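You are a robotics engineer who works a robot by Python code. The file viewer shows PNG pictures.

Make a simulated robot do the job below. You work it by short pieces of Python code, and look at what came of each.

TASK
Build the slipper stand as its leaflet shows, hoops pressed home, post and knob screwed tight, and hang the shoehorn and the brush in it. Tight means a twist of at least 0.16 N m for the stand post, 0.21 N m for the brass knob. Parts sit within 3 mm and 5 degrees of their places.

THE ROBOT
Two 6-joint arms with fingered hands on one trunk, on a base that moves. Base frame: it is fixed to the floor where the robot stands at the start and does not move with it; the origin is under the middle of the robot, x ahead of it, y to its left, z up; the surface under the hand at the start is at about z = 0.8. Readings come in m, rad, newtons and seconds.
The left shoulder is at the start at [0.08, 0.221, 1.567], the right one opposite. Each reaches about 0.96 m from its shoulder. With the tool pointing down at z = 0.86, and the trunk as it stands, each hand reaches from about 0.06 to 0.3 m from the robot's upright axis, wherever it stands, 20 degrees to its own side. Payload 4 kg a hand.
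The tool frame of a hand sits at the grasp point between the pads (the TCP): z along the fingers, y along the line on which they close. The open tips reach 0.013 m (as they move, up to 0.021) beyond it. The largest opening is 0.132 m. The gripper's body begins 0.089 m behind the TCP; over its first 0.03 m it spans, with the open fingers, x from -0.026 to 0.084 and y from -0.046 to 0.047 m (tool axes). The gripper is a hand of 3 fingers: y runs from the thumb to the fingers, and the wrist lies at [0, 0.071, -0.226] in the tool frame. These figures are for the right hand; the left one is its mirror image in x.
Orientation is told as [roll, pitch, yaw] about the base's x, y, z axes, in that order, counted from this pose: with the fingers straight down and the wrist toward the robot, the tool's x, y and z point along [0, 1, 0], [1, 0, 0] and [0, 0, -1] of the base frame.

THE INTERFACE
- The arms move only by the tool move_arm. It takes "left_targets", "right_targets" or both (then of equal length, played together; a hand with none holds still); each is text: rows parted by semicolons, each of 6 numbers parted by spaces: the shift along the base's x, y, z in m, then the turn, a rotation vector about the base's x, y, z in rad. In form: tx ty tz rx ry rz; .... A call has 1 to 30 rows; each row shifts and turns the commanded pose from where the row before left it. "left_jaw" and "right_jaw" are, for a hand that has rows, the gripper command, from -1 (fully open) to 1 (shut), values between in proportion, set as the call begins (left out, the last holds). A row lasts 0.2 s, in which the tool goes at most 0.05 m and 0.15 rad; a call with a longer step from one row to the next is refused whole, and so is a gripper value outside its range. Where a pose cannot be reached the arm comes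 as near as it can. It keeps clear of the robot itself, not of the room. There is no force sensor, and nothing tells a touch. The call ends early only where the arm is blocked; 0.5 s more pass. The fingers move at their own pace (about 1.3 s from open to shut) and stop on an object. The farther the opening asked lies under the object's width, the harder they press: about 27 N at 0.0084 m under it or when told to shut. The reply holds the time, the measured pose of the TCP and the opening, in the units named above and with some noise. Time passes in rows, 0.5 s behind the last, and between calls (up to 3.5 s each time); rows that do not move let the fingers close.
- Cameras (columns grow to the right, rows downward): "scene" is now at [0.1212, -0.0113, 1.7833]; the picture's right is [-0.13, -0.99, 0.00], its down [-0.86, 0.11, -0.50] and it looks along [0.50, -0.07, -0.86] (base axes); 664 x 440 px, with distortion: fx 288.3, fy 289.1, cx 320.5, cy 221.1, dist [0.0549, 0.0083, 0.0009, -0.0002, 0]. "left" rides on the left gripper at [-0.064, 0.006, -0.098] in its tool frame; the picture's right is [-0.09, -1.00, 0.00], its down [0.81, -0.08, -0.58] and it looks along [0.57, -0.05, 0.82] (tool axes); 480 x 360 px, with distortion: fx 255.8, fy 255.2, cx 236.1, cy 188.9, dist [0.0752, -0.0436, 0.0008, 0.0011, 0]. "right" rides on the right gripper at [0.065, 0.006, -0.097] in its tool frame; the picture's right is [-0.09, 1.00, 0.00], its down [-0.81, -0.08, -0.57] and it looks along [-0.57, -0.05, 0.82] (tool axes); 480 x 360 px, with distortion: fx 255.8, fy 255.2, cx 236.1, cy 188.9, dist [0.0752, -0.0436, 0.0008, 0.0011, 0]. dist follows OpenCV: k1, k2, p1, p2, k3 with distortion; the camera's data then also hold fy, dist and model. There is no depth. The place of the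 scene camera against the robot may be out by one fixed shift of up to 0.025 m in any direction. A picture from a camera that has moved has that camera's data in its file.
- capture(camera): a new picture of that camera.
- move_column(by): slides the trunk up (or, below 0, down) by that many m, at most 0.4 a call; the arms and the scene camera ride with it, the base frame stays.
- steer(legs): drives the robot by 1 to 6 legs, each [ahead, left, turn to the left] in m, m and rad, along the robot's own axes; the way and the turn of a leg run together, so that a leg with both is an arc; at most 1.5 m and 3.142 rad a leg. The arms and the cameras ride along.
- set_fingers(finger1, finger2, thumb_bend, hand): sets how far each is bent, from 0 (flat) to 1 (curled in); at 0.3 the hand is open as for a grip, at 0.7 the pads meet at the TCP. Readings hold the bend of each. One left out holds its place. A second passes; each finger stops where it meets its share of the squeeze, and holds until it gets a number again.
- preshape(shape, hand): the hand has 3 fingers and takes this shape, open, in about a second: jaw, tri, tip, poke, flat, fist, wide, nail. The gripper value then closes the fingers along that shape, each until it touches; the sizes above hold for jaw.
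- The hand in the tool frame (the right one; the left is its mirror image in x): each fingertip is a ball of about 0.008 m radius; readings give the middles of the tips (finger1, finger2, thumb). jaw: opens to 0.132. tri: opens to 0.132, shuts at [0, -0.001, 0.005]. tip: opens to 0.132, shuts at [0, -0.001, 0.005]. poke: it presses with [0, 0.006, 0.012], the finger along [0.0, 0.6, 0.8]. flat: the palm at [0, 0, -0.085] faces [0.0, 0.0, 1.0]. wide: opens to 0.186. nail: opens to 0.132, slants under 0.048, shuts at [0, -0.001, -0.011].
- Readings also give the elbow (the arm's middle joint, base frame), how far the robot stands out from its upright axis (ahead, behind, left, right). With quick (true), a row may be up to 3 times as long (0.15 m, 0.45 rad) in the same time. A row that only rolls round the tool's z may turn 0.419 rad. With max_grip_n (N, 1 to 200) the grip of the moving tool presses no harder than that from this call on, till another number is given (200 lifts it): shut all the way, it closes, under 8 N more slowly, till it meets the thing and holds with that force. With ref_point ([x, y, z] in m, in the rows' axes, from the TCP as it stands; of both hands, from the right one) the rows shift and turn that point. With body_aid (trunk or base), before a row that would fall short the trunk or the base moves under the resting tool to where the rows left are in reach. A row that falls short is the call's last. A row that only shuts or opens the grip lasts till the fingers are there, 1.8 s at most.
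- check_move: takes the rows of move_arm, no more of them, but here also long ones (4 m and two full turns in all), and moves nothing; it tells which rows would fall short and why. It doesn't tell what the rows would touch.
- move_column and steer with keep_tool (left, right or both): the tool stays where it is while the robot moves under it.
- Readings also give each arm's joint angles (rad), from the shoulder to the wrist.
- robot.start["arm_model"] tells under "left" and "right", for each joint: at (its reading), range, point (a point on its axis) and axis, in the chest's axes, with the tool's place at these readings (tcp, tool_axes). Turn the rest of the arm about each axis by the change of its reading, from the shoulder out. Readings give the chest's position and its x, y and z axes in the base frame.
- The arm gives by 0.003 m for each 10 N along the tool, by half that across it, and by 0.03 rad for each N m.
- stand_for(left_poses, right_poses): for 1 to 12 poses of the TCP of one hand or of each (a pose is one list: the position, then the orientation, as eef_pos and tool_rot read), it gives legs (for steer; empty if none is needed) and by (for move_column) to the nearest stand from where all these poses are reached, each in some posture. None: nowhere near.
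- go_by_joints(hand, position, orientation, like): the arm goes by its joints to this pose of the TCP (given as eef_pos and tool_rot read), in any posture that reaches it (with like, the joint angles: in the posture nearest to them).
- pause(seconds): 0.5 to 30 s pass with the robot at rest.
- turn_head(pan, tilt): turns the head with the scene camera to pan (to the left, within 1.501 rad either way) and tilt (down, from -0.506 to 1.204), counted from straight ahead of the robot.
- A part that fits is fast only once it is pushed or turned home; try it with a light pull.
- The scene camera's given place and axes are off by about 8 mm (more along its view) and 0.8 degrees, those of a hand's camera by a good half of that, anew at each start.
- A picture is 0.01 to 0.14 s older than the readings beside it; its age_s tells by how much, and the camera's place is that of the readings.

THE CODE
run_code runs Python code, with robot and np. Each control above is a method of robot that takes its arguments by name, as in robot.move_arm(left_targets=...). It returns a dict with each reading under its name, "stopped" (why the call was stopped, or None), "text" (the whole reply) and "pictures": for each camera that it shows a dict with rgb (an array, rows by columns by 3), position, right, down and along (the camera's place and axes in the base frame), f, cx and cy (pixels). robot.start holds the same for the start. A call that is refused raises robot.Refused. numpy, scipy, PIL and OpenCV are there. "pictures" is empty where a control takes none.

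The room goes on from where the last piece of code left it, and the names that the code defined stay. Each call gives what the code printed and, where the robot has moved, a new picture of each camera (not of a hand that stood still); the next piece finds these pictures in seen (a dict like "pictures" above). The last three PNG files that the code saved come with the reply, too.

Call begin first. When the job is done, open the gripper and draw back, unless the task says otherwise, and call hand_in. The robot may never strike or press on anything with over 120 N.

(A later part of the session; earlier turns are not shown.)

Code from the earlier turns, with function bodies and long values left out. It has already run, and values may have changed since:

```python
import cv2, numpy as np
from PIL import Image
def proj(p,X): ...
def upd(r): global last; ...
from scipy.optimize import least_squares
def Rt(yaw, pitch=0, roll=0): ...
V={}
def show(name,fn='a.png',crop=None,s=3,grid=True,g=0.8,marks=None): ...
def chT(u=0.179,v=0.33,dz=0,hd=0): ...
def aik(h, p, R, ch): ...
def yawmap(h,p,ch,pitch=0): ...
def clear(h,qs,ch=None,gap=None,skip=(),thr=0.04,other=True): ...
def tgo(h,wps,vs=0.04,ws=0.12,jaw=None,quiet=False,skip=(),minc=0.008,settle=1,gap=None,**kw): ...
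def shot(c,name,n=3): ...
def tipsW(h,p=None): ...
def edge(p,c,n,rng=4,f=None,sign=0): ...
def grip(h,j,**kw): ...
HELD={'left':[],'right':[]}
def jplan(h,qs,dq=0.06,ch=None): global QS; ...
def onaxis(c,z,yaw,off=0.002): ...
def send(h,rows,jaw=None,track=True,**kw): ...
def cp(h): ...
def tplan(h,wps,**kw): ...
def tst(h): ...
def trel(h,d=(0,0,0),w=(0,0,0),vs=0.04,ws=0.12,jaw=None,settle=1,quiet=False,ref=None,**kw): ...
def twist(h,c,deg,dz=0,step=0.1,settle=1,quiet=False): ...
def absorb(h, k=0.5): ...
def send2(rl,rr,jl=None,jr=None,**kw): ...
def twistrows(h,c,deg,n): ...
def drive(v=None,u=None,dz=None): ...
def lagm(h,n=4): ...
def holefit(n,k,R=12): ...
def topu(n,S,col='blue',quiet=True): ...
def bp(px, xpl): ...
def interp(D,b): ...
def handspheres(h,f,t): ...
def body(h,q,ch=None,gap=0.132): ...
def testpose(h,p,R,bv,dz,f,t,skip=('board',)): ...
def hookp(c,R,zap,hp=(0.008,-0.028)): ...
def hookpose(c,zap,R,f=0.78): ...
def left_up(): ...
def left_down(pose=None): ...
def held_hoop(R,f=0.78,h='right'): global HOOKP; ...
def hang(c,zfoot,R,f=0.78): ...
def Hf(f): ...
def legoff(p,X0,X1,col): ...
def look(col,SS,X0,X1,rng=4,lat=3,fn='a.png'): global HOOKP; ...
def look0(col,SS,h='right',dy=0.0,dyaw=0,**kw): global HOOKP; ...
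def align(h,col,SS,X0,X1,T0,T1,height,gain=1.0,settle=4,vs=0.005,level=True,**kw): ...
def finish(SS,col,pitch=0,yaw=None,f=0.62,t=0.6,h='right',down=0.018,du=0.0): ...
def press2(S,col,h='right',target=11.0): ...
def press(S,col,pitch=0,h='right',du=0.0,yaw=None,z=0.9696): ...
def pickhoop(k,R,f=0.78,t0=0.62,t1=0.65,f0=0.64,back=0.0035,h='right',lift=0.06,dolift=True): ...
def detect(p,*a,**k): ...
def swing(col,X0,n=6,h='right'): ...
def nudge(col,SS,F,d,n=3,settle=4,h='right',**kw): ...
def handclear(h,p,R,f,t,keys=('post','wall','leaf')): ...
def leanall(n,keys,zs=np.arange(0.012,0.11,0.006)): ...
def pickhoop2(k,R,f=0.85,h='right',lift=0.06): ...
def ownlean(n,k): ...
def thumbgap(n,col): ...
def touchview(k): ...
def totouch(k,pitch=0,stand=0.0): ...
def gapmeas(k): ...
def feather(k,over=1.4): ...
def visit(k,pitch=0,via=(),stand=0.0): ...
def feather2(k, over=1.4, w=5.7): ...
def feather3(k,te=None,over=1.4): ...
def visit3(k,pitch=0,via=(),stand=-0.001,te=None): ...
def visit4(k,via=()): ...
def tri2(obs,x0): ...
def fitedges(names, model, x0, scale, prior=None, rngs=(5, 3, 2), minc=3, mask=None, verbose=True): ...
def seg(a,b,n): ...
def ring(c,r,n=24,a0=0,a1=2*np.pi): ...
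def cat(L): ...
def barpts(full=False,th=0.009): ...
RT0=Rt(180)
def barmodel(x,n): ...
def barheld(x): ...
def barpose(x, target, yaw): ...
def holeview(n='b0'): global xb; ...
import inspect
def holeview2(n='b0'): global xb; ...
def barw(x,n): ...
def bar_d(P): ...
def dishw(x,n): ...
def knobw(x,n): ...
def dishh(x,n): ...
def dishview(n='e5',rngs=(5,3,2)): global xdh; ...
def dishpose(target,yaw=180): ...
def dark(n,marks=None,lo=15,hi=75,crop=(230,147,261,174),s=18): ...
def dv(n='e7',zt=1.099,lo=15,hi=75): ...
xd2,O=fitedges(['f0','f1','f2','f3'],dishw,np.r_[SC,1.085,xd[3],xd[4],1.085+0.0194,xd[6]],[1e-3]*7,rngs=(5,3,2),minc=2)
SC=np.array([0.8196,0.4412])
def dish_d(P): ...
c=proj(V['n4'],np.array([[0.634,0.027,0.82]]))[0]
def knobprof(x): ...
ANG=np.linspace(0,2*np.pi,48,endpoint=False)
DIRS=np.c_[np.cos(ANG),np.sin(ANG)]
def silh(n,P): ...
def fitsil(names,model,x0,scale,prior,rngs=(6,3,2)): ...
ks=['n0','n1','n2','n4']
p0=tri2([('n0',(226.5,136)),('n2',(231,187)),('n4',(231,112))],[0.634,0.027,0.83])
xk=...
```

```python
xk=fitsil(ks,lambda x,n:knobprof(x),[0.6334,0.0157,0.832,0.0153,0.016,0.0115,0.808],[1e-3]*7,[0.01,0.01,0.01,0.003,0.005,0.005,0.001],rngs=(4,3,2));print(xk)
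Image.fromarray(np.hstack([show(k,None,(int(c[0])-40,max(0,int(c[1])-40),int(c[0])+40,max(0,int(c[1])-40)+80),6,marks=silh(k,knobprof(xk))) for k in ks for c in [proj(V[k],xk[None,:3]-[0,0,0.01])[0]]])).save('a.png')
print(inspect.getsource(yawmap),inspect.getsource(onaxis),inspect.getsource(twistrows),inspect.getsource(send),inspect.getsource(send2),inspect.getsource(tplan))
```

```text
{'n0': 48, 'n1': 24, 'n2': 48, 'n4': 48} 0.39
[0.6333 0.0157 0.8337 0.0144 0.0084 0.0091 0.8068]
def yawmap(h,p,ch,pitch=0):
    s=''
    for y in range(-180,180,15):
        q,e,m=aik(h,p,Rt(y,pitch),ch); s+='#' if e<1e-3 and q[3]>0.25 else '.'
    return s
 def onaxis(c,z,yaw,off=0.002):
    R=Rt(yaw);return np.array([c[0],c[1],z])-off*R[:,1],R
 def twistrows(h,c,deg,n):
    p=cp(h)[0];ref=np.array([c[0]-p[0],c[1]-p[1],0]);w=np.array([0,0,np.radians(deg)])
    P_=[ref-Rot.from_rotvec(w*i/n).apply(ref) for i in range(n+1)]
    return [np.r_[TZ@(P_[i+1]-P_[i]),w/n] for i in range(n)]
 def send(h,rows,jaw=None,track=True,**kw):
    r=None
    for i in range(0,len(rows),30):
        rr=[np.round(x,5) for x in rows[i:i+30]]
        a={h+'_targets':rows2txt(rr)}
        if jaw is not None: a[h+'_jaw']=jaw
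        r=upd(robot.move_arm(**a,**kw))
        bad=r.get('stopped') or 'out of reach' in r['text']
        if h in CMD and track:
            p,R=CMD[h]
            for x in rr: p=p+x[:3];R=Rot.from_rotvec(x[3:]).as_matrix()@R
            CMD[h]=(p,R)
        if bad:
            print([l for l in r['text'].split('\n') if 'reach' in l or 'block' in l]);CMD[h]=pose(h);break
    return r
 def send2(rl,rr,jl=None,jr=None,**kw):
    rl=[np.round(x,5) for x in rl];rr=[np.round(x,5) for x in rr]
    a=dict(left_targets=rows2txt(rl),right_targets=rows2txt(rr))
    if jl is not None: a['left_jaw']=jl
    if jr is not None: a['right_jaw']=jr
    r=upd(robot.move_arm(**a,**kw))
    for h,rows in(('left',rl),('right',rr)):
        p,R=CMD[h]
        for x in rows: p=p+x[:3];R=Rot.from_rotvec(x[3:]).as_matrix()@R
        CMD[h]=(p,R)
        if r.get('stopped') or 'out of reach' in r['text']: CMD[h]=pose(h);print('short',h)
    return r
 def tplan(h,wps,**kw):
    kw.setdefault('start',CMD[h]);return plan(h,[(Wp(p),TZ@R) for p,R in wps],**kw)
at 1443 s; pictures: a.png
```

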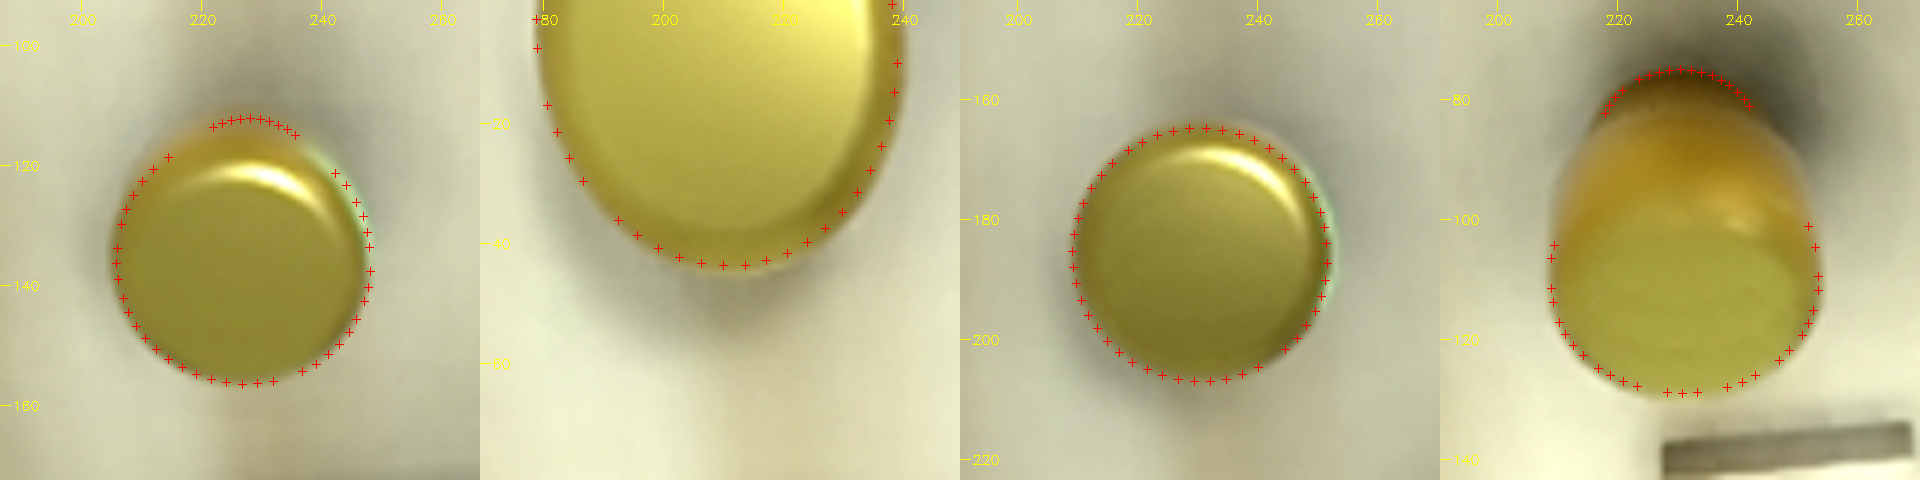

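```python
def yawrange(h,p,bv,dz):
    ch=chT(0.183,bv,dz);ok=[]
    for y in range(60,271,10):
        q,e,m=aik(h,p,Rt(y),ch)
        if e<1e-3 and q[3]>0.2:
            cl=clear(h,[q],ch,other=False,thr=0.015,gap=0.045,skip=('post','dish','bar'))
            ok.append('#' if not cl else 'c')
        else: ok.append('.')
    return ''.join(ok)
print(' '*12+''.join('|' if y%90==0 else ' ' for y in range(60,271,10)))
for dz in (-0.15,-0.1,-0.05):
    for bv in (0.40,0.47,0.53,0.59,0.65):
        print('%5.2f %5.2f'%(dz,bv),yawrange('right',np.r_[SC,1.112],bv,dz))
```

```text
|        |        |
-0.15  0.40 ......########..######
-0.15  0.47 ......#######..#######
-0.15  0.53 ......#######..#######
-0.15  0.59 ......######..#######.
-0.15  0.65 .....#######..######..
-0.10  0.40 .....#########..######
-0.10  0.47 .....#########.#######
-0.10  0.53 .....########..#######
-0.10  0.59 .....#######..########
-0.10  0.65 ....########..#######.
-0.05  0.40 ....##########..######
-0.05  0.47 ....##########.#######
-0.05  0.53 ....#########..#######
-0.05  0.59 ....########..########
-0.05  0.65 ...#########.#########
at 1443 s; pictures: none, as the robot has not moved
```

```python
KC=xk[:2].copy()
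tgo('right',[onaxis(KC,0.885,180)],settle=2,jaw=0.0)
tgo('right',[onaxis(KC,0.86,180)],settle=3);print(absorb('right',0.7));shot('right','n5',4)
x1=fitsil(['n5'],lambda x,n:knobprof(np.r_[x,xk[2:]]),KC,[1e-3]*2,[0.01,0.01],rngs=(5,3,2));print(x1)
show('n5','a.png',s=2,marks=silh('n5',knobprof(np.r_[x1,xk[2:]])))
```

```text
near {'rack': (np.float64(0.03), 'ttip', 3)}
right t 1445.1 uvz [0.6352 0.0159 0.8862] rpy [   0.    -0.2 -179.8] gap 0.0642 lag [-0.   0.2  1.2 -0.   3.   3.7]
near {'rack': (np.float64(0.034), 'ttip', 0)}
right t 1446.1 uvz [0.6347 0.0168 0.8609] rpy [   0.    -0.2 -179.8] gap 0.0653 lag [-0.6  1.1  0.9 -0.   3.   3.7]
[-0.9989  1.4626  0.9274  0.4333  2.3571  4.0137]
{'n5': 47} 0.5
[0.6331 0.0164]
at 1446 s; pictures: scene, right, a.png
```

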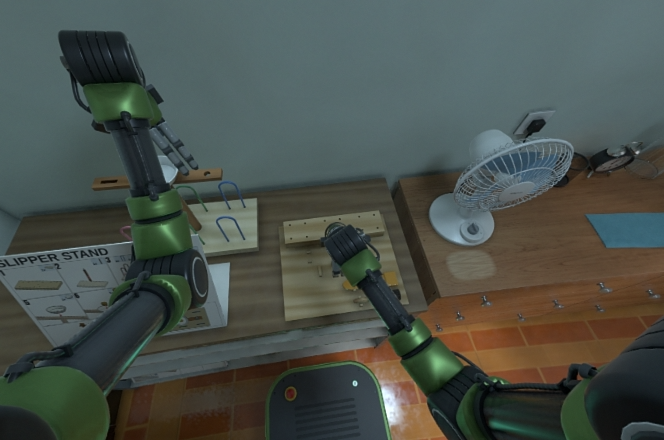

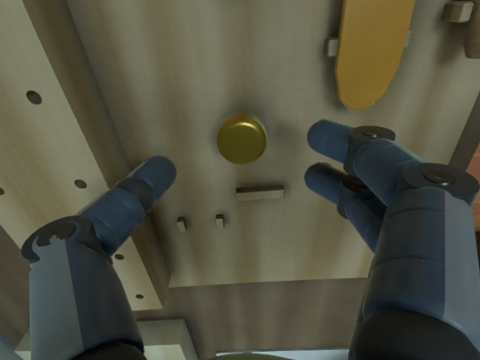

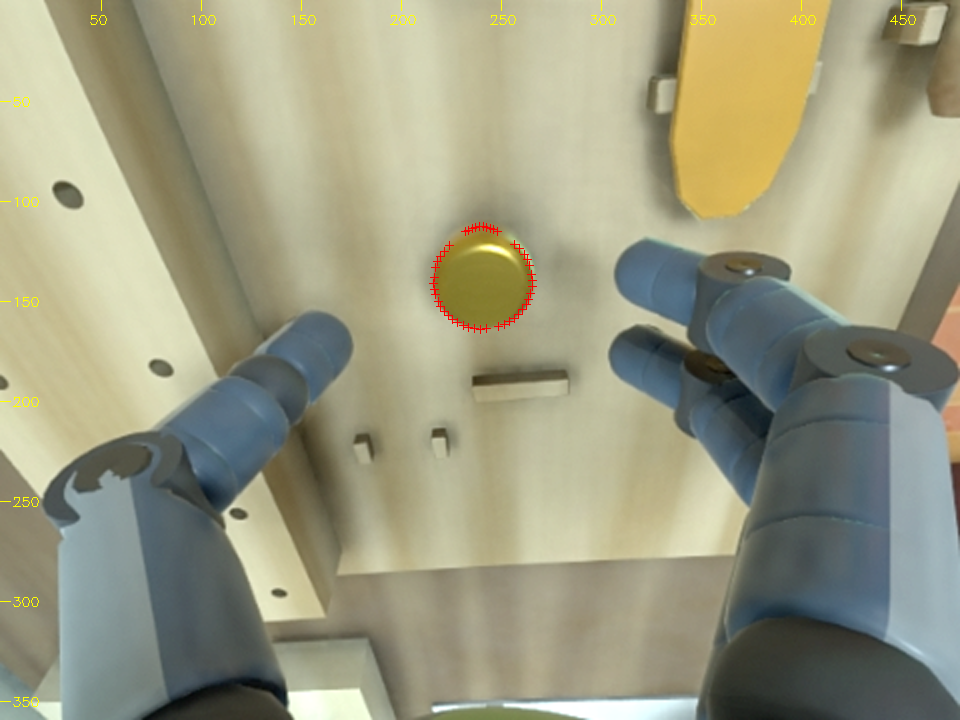

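```python
KC=x1.copy()
tgo('right',[onaxis(KC,0.845,180)],settle=2,jaw=0.28,skip=('table',))
tgo('right',[onaxis(KC,0.831,180)],vs=0.01,settle=3,skip=('table',));shot('right','n5',4)
x1=fitsil(['n5'],lambda x,n:knobprof(np.r_[x,xk[2:]]),KC,[1e-3]*2,[0.01,0.01],rngs=(5,3,2));print(x1,V['n5']['tool'][0])
assert np.linalg.norm(x1-KC)<0.003
grip('right',1,max_grip_n=20);shot('right','n6',4)
trel('right',(0,0,0.02),vs=0.008,settle=2);shot('right','n7',4)
Image.fromarray(np.hstack([show(k,None,(160,100,330,240),3.5) for k in ('n5','n6','n7')])).save('a.png')
```

```text
near {'rack': (np.float64(0.027), 'tmid', 0)}
right t 1447.3 uvz [0.6342 0.0165 0.8453] rpy [ -0.1  -0.1 179.7] gap 0.0463 lag [-0.9  0.1  0.3  1.   2.  -5.3]
near {'rack': (np.float64(0.028), 'tmid', 1)}
right t 1448.4 uvz [0.6344 0.0164 0.8315] rpy [ -0.1  -0.1 179.7] gap 0.0478 lag [-0.7 -0.   0.5  1.   2.  -5.3]
{'n5': 42} 0.23
[0.6326 0.0159] [0.634  0.016  0.8309]
right t 1450.4 uvz [0.6344 0.0164 0.8314] rpy [ -0.1  -0.1 179.7] gap 0.024 lag [-0.7 -0.   0.4  1.   2.  -5.3]
  tips [[0.012, 0.0184, 0.0044], [-0.0122, 0.0184, 0.0054], [0.0005, -0.0187, 0.0031]]
right t 1451.6 uvz [0.6344 0.0164 0.8512] rpy [ -0.1  -0.1 179.7] gap 0.024 lag [-0.7 -0.   0.2  1.   2.  -5.3]
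at 1452 s; pictures: scene, right, a.png
```

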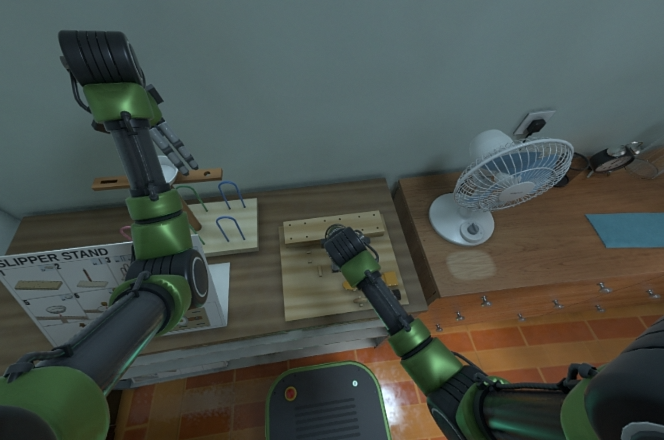

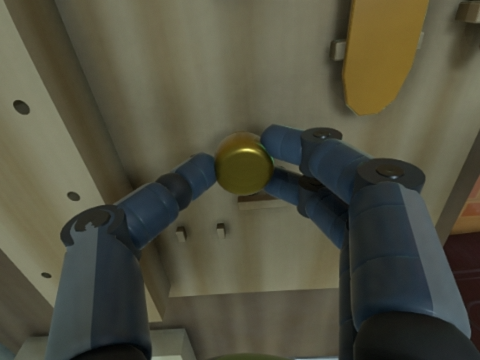

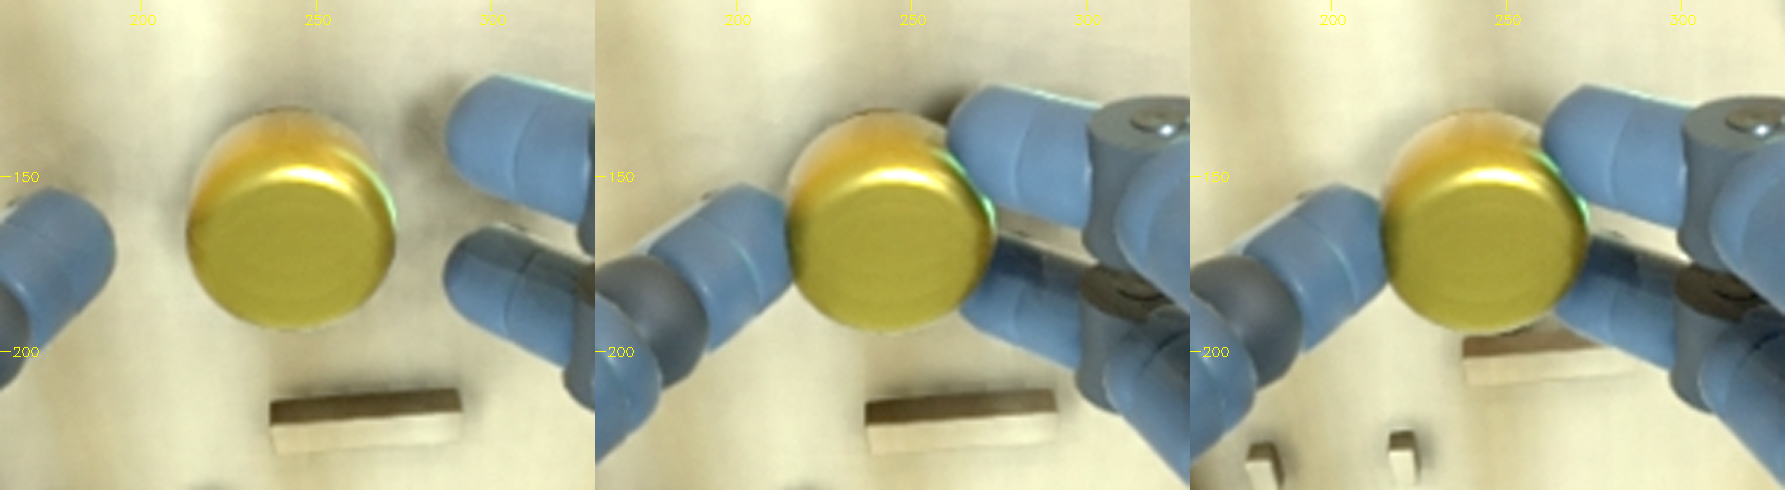

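```python
def knobh(x,n):
    t,R=V[n]['tool'];P=knobprof(np.r_[0,0,0,xk[3:6],xk[6]-xk[2]]);return t+(x[:3]+P)@(R@RT0.T).T
xkh=np.array([-0.002,0,0.0028])
def knobview(n='n7'):
    global xkh
    shot('right',n,4);x=fitsil([n],lambda x,n:knobh(np.r_[x,xkh[2]],n),xkh[:2],[1e-3]*2,[0.003]*2,rngs=(3,2));xkh[:2]=x
    t,R=V[n]['tool'];print('knob in hand',(xkh*1000).round(2),'foot',t+R@RT0.T@(xkh+[0,0,xk[6]-xk[2]]))
knobview()
HELD['right']=[(RT0.T@(xkh+[0,0,z]),0.014) for z in(-0.008,-0.014)]
tgo('right',[onaxis([0.635,0.03],0.92,180),onaxis([0.64,0.07],1.05,180),onaxis([0.70,0.08],1.14,180),onaxis([0.81,0.06],1.14,180)],settle=2,skip=('table',))
drive(v=0.47,dz=-0.05);knobview()
tst('right');tst('left')
```

```text
{'n7': 46} 0.5
knob in hand [-1.66  0.41  2.8 ] foot [0.6325 0.0169 0.8269]
right t 1455.3 uvz [0.8118 0.0579 1.1412] rpy [  0.1   0.2 179.7] gap 0.0245 lag [-0.1 -2.2  1.2 -2.  -4.  -5.3]
base [0.1832 0.4749 1.5181] heading -0.48
{'n7': 48} 0.4
knob in hand [-0.86  0.47  2.8 ] foot [0.8098 0.4322 1.1665]
right t 1460.2 uvz [0.8102 0.4307 1.1909] rpy [  0.1   0.1 179.7] gap 0.0243 lag [-0.4 -1.1  0.3 -0.6  0.2 -0.7]
left t 1460.2 uvz [0.8207 0.7432 1.2187] rpy [   5.2   -3.  -148. ] gap 0.1308 lag [-0.1  0.7 -1.4 -2.2 -1.4  2.3]
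at 1460 s; pictures: scene, right, left
```

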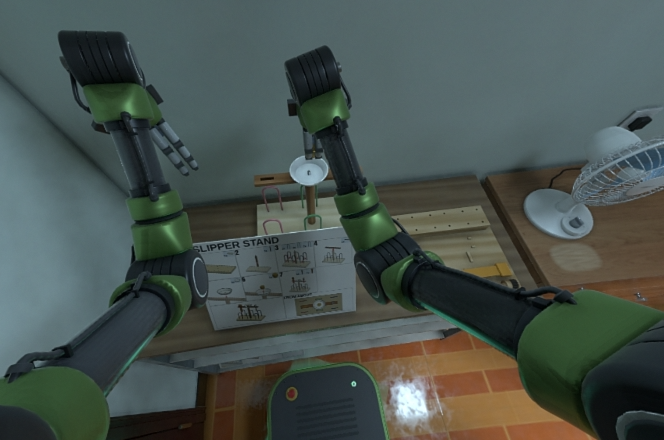

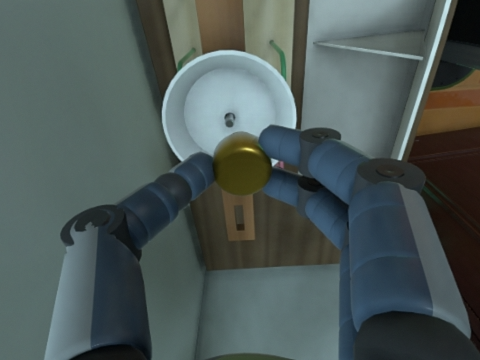

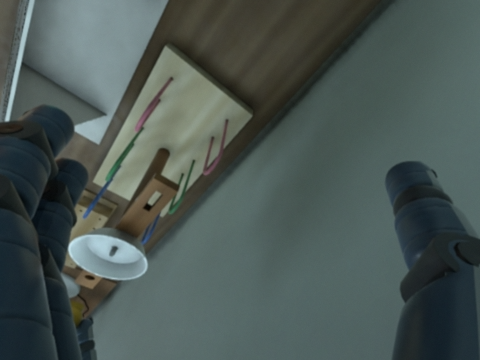

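```python
tgo('left',[(np.array([0.84,0.67,1.17]),Rt(-160,0,-14))],settle=2)
tgo('right',[onaxis(SC,1.16,180,0.0017)],settle=3);print(absorb('right',0.7))
tgo('right',[onaxis(SC,1.135,180,0.0017)],vs=0.015,settle=3,skip=('post',));shot('right','n8',6);shot('left','l0',6)
def dishpos(n,x0=None):
    tips=[proj(V[n],np.array(tipsW('right')))] if False else None
    x,O=fitedges([n],lambda x,n:cat([ring([x[0],x[1],x[2]],xd2[4],48),ring([x[0],x[1],x[2]+0.0193],xd2[6],72)]),np.r_[SC,1.0857] if x0 is None else x0,[1e-3]*3,rngs=(4,2),minc=2,verbose=False,mask=lambda n,q:(q[1]<110) or (q[1]>175 and 150<q[0]<290))
    return x
x=dishpos('n8');print(x);knobview('n8')
t,R=V['n8']['tool']
show('n8','a.png',(100,20,380,260),4,marks=np.vstack([proj(V['n8'],ring(x,xd2[4],32)[0]),proj(V['n8'],ring(x+[0,0,0.0193],xd2[6],32)[0]),silh('n8',knobh(xkh,'n8'))]));show('l0','b.png',s=2)
```

```text
left t 1461.4 uvz [0.8398 0.6692 1.1699] rpy [  13.2   -4.7 -160.4] gap 0.1308 lag [-0.2 -0.8 -0.1 -0.5 -1.1  3.4]
near {'post': (np.float64(0.034), 'held', 0)}
right t 1462.6 uvz [0.8214 0.4402 1.1589] rpy [  0.1   0.2 179.7] gap 0.0243 lag [ 0.1 -1.  -1.1 -2.  -4.  -5.3]
[-0.2112 -0.8643 -1.1384 -1.6296 -2.7795 -4.7189]
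near {'bar': (np.float64(0.028), 'held', 1), 'dish': (np.float64(0.024), 'held', 1)}
right t 1463.6 uvz [0.8216 0.4404 1.1352] rpy [   0.1    0.2 -179.8] gap 0.0243 lag [ 0.3 -0.8  0.2 -2.  -3.   2.7]
[0.8196 0.4408 1.0857]
{'n8': 48} 0.73
knob in hand [-0.77  0.81  2.8 ] foot [0.8211 0.4418 1.1118]
at 1464 s; pictures: scene, right, left, a.png, b.png
```

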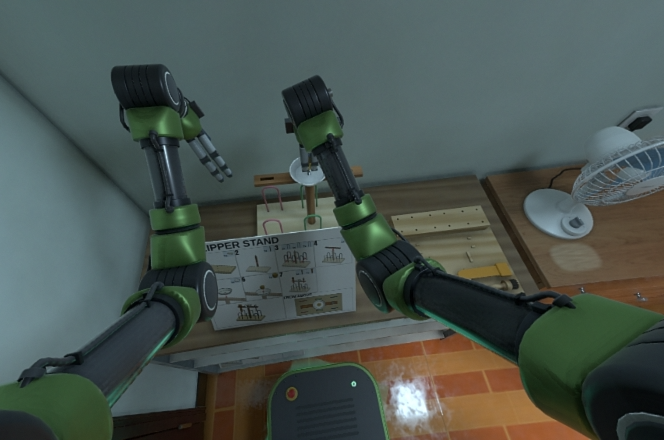

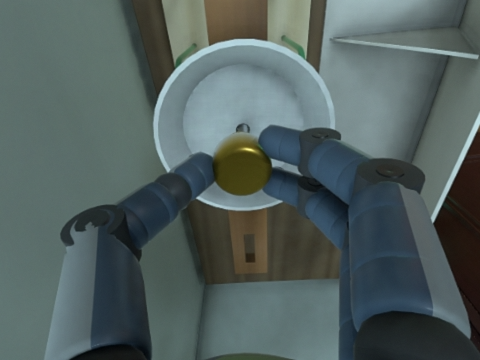

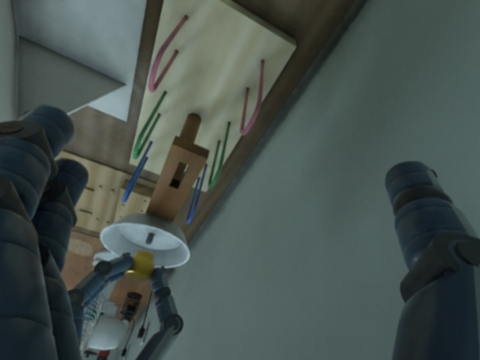

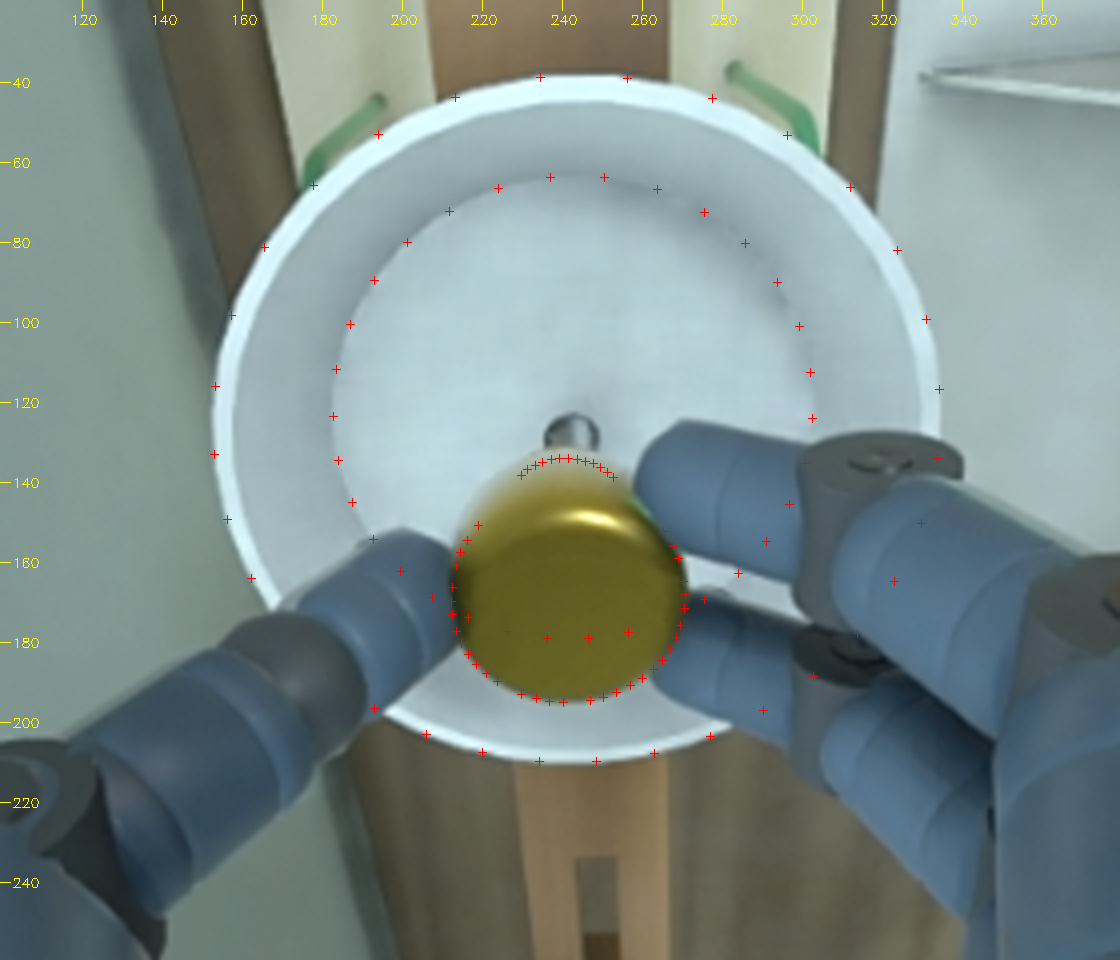

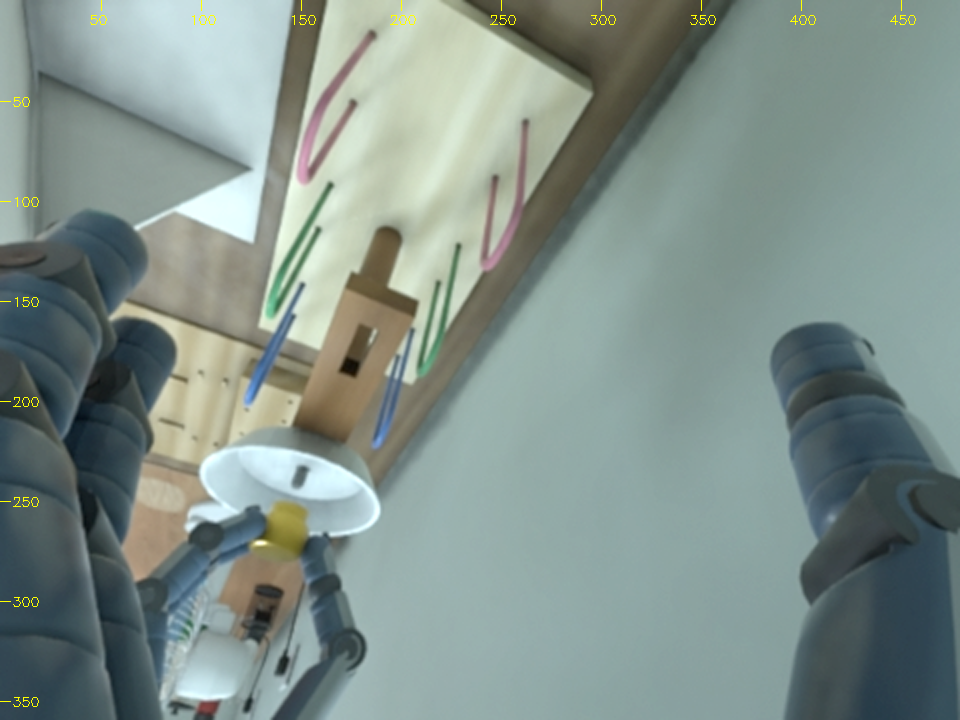

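```python
xkh=np.array([-0.0012,0.0004,0.0028])
def kv(n='n8',side=True):
    shot('right',n,4);x=dishpos(n);t,R=V[n]['tool'];foot=t+R@RT0.T@(xkh+[0,0,xk[6]-xk[2]]);print('foot-dish mm',((foot-x)*1000).round(1),'foot z',foot[2].round(4),'lag',lagm('right',1))
    shot('left','l0',6);return foot-x,show('l0',None,(120,220,175,285),9)
d,im=kv();ims=[im]
trel('right',(-d[0],-d[1],-0.009),vs=0.006,settle=3,quiet=True);d,im=kv();ims.append(im)
Image.fromarray(np.hstack(ims)).save('b.png')
```

```text
foot-dish mm [ 1.   0.6 26. ] foot z 1.1118 lag [ 0.5 -0.1  0.8 -1.8 -1.9  3.7]
foot-dish mm [-0.4 -0.  17.2] foot z 1.1031 lag [-0.1 -0.1  1.1 -2.2 -1.4  3.6]
at 1465 s; pictures: scene, right, b.png
```

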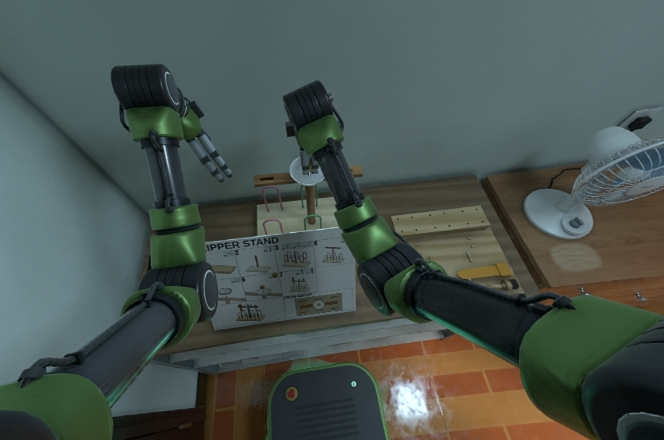

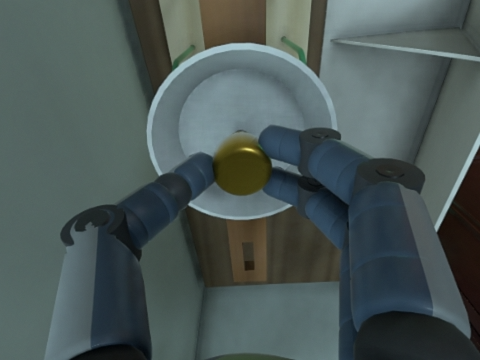

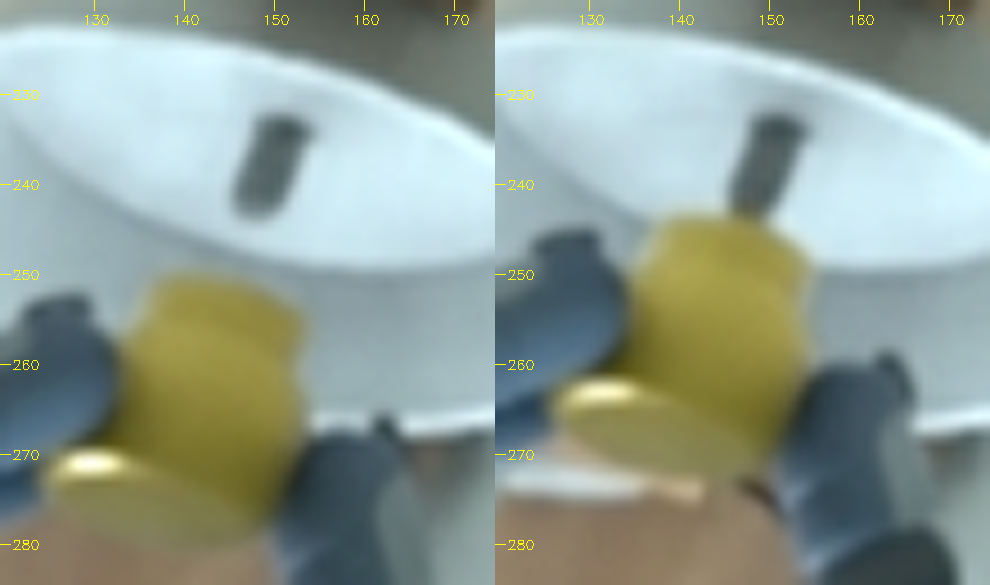

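```python
ims=[]
for i in range(4):
    trel('right',(0.0002 if i==0 else 0,0,-0.0025),settle=3,quiet=True);d,im=kv();ims.append(im)
    if lagm('right',1)[2]>2.2: break
Image.fromarray(np.hstack(ims)).save('b.png');show('n8','a.png',(160,100,330,240),5)
```

```text
foot-dish mm [-0.2 -0.4 14.3] foot z 1.1003 lag [ 0.3  0.2  0.9 -2.1 -2.1  3.7]
foot-dish mm [ 0.1 -0.7 12. ] foot z 1.098 lag [ 0.5 -1.1  1.  -2.2 -1.6  3.9]
foot-dish mm [-0.  -0.3 10.6] foot z 1.0968 lag [ 0.7 -0.5  2.4 -2.1 -1.7  3.4]
at 1467 s; pictures: scene, right, b.png, a.png
```

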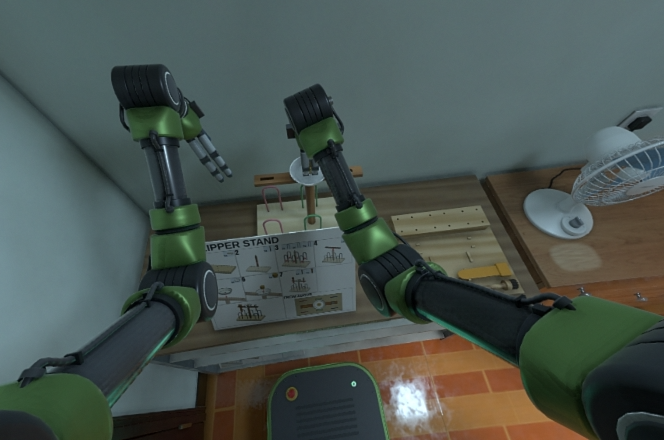

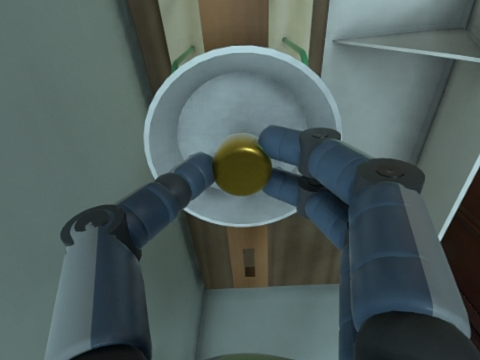

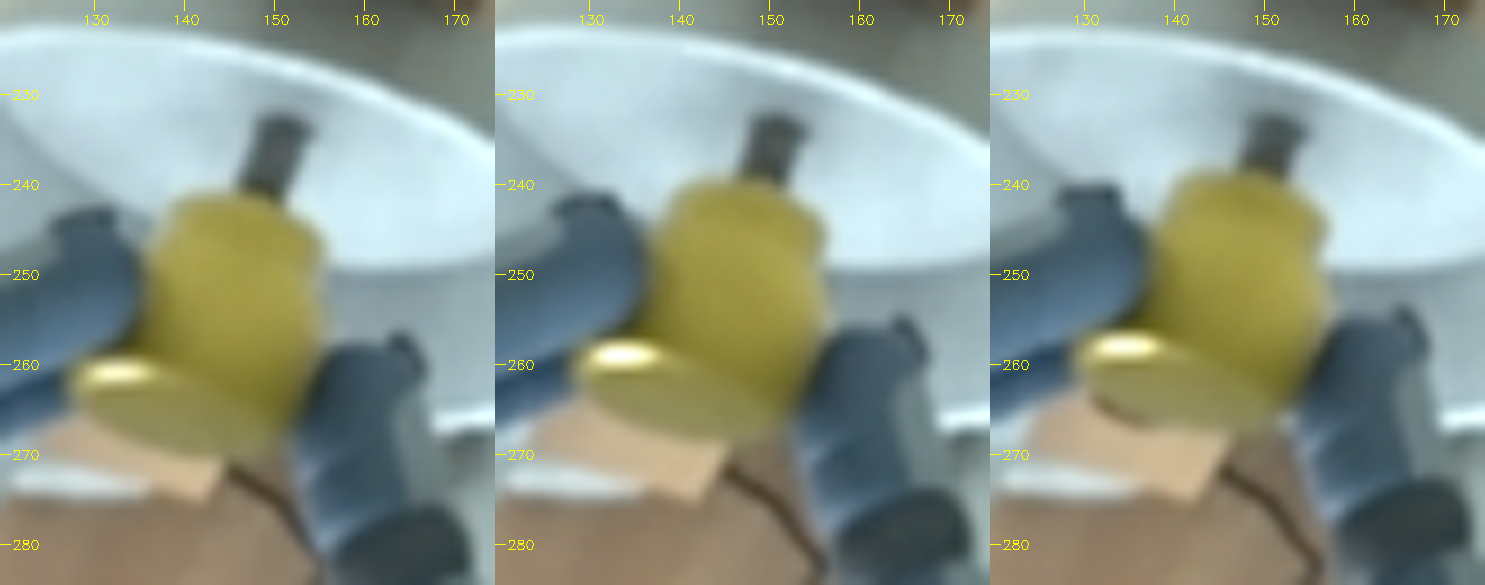

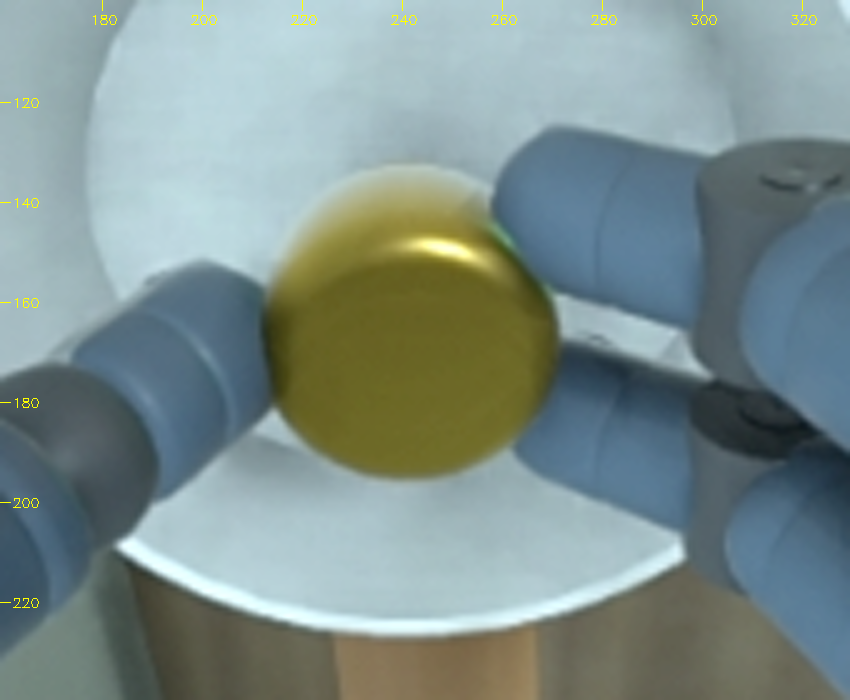

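```python
trel('right',(0,0,-0.0008),settle=2,quiet=True);d,im=kv();ims=[im]
p,R=cp('right');KAX=(p+R@RT0.T@xkh)[:2];print(KAX,p)
def ontw(z,yaw,c=None):
    R=Rt(yaw);c=KAX if c is None else c;return np.r_[c,z]-R@RT0.T@np.r_[xkh[:2],0],R
rows,e,m=tplan('right',[ontw(p[2],y) for y in (188,180,165,150,135,120,105)],verbose=False);print(e,m,clear('right',QS,skip=('post',),thr=0.03))
twist('right',KAX,8,settle=2)
twist('right',KAX,-40,dz=-0.0002,step=0.1,settle=2);shot('left','l0',6);ims.append(show('l0',None,(120,220,175,285),9))
twist('right',KAX,-40,dz=-0.0002,step=0.1,settle=2);shot('left','l0',6);ims.append(show('l0',None,(120,220,175,285),9))
Image.fromarray(np.hstack(ims)).save('b.png');print(lagm('right',1))
```

```text
foot-dish mm [-0.1 -0.4 10.3] foot z 1.0967 lag [ 0.6 -0.5  3.  -2.  -1.5  3.4]
[0.8193 0.441 ] [0.8205 0.4406 1.1177]
2.5720375088665773e-08 0.04332500437685116 {'bar': (np.float64(0.011), 'held', 0), 'dish': (np.float64(0.007), 'held', 18)}
right t 1469.1 uvz [0.821 0.44  1.118] rpy [  -0.3   -0.1 -172.1] gap 0.025 lag [ 0.5 -0.8  0.3  4.8  1.7 -0.9]
right t 1471.2 uvz [0.8207 0.4402 1.1179] rpy [ -0.1  -0.1 148. ] gap 0.025 lag [ 0.6  0.2  0.4  2.2 -0.2  0.2]
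right t 1473.0 uvz [0.8198 0.4396 1.1185] rpy [  0.   -0.1 108.4] gap 0.025 lag [ 0.5 -0.2  1.2  1.   0.3  6.3]
[ 0.3 -0.1  1.5  0.8  0.1  6.6]
at 1473 s; pictures: scene, right, b.png
```

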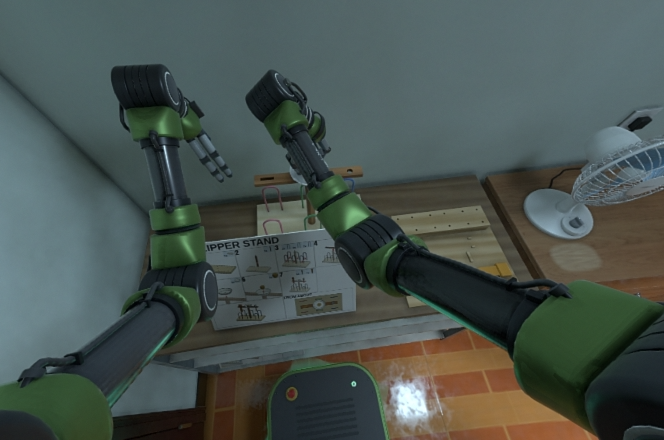

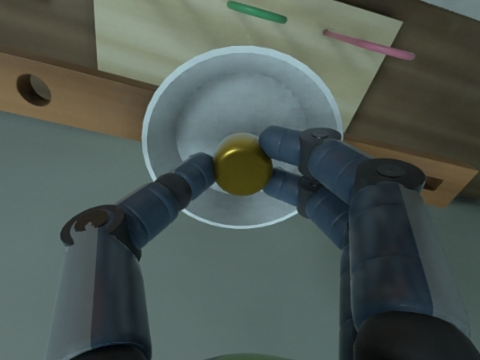

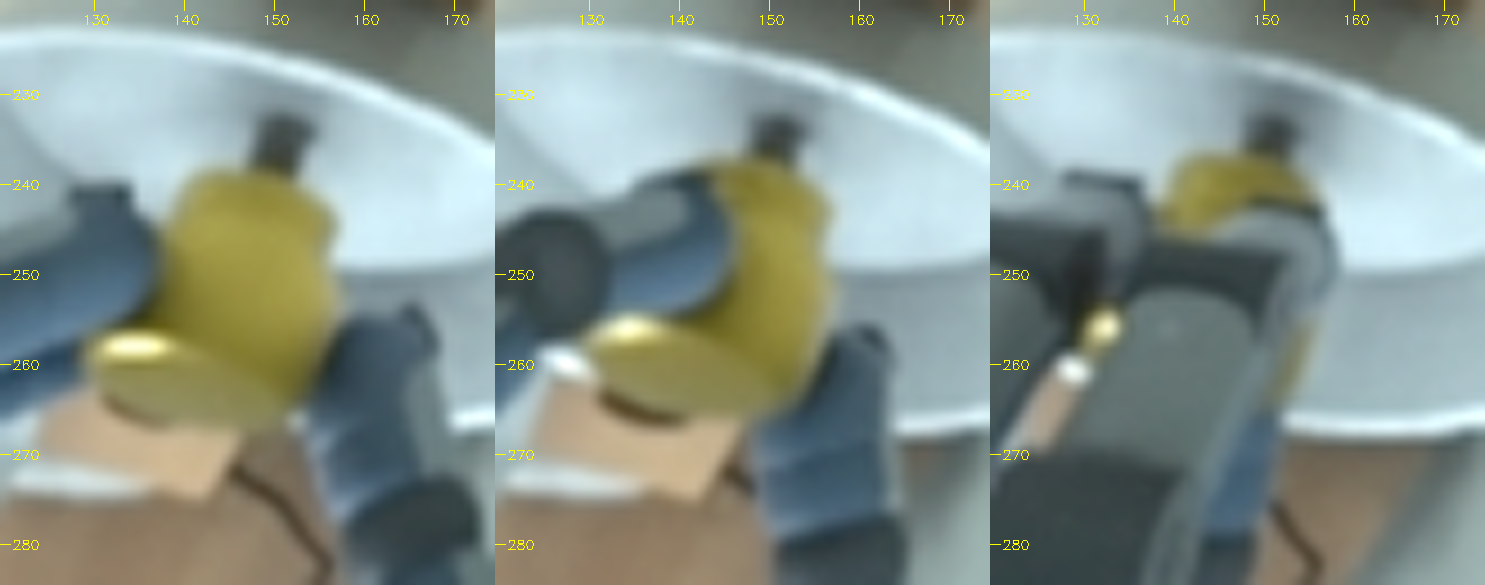

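```python
ims=[]
for i in range(3):
    trel('right',(0,0,-0.0015),settle=3,quiet=True);print(lagm('right',1),shot('right','n8',1)['tool'][0]);shot('left','l0',6);ims.append(show('l0',None,(120,220,175,285),9))
    if lagm('right',1)[2]>3.2: break
Image.fromarray(np.hstack(ims)).save('b.png')
```

```text
[0.6 0.3 1.2 0.9 0.4 5.9] [0.8198 0.44   1.1169]
[ 1.3 -0.2  2.5 -0.   0.7  6.8] [0.8206 0.4395 1.1168]
[0.1 0.5 0.  2.  1.  6.4] [0.8194 0.4402 1.1128]
at 1476 s; pictures: scene, right, b.png
```

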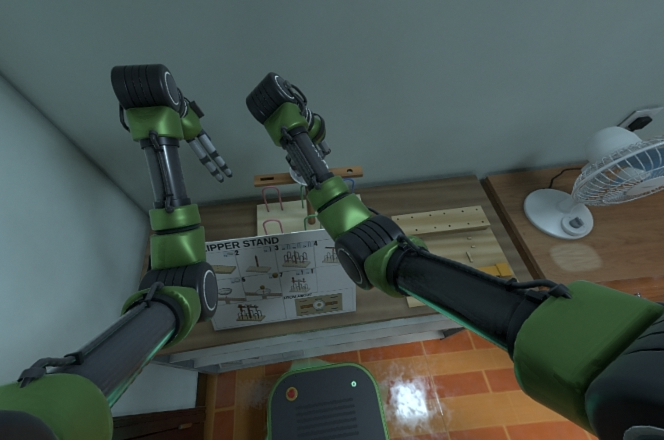

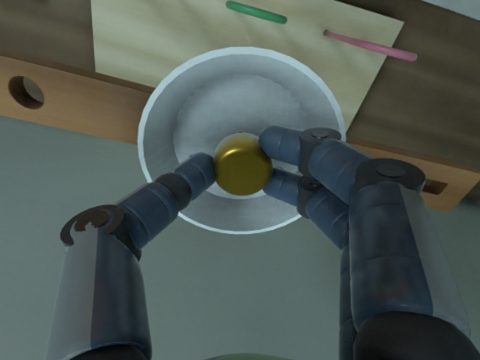

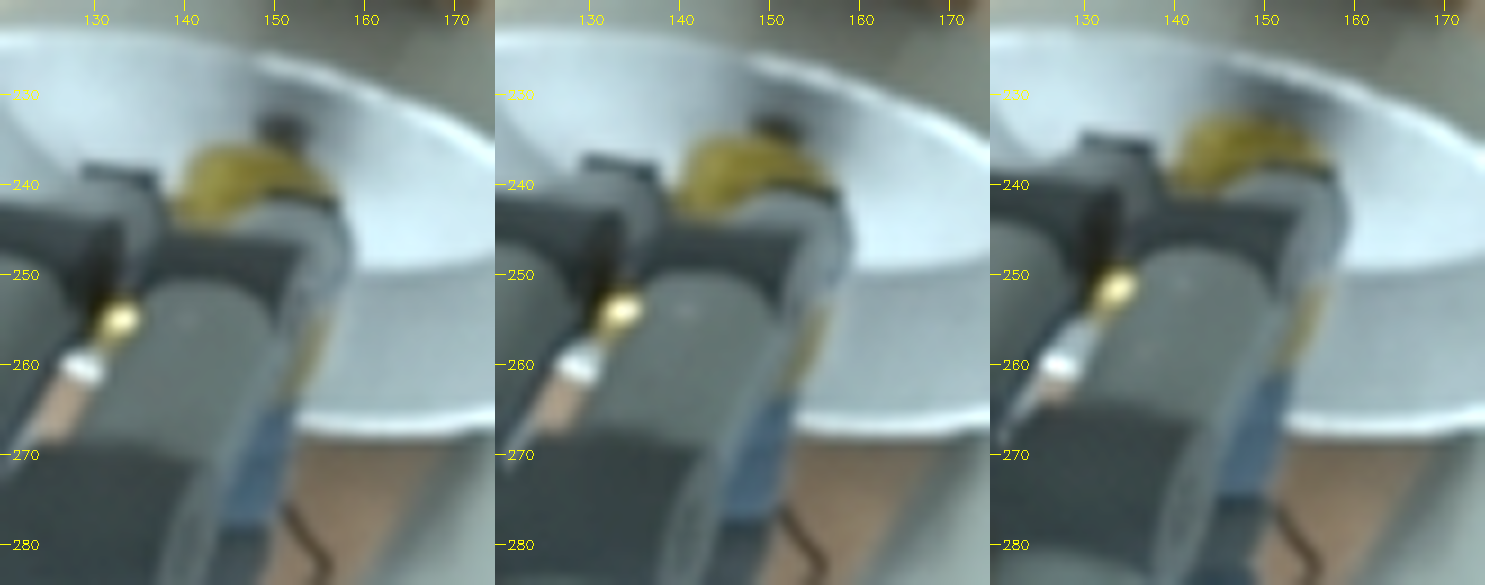

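```python
ims=[]
for i in range(4):
    trel('right',(0,0,-0.0012),settle=3,quiet=True);shot('right','n8',3);print(lagm('right',1),V['n8']['tool'][0],dishpos('n8'));shot('left','l0',6);ims.append(show('l0',None,(120,220,175,285),8))
    if lagm('right',1)[2]>3.0: break
Image.fromarray(np.hstack(ims)).save('b.png')
```

```text
[0.2 0.2 1.2 2.4 0.8 6.4] [0.8195 0.4399 1.1127] [0.8196 0.4406 1.0854]
[0.4 0.4 2.2 2.4 0.7 6.3] [0.8196 0.4401 1.1125] [0.8197 0.4407 1.0854]
[ 0.3 -0.4  2.8  2.8 -0.6  5.6] [0.8195 0.4393 1.112 ] [0.8196 0.44   1.0852]
[ 0.   0.3  4.2  2.9 -0.8  5.4] [0.8193 0.44   1.1121] [0.8194 0.4406 1.0854]
at 1480 s; pictures: scene, b.png
```

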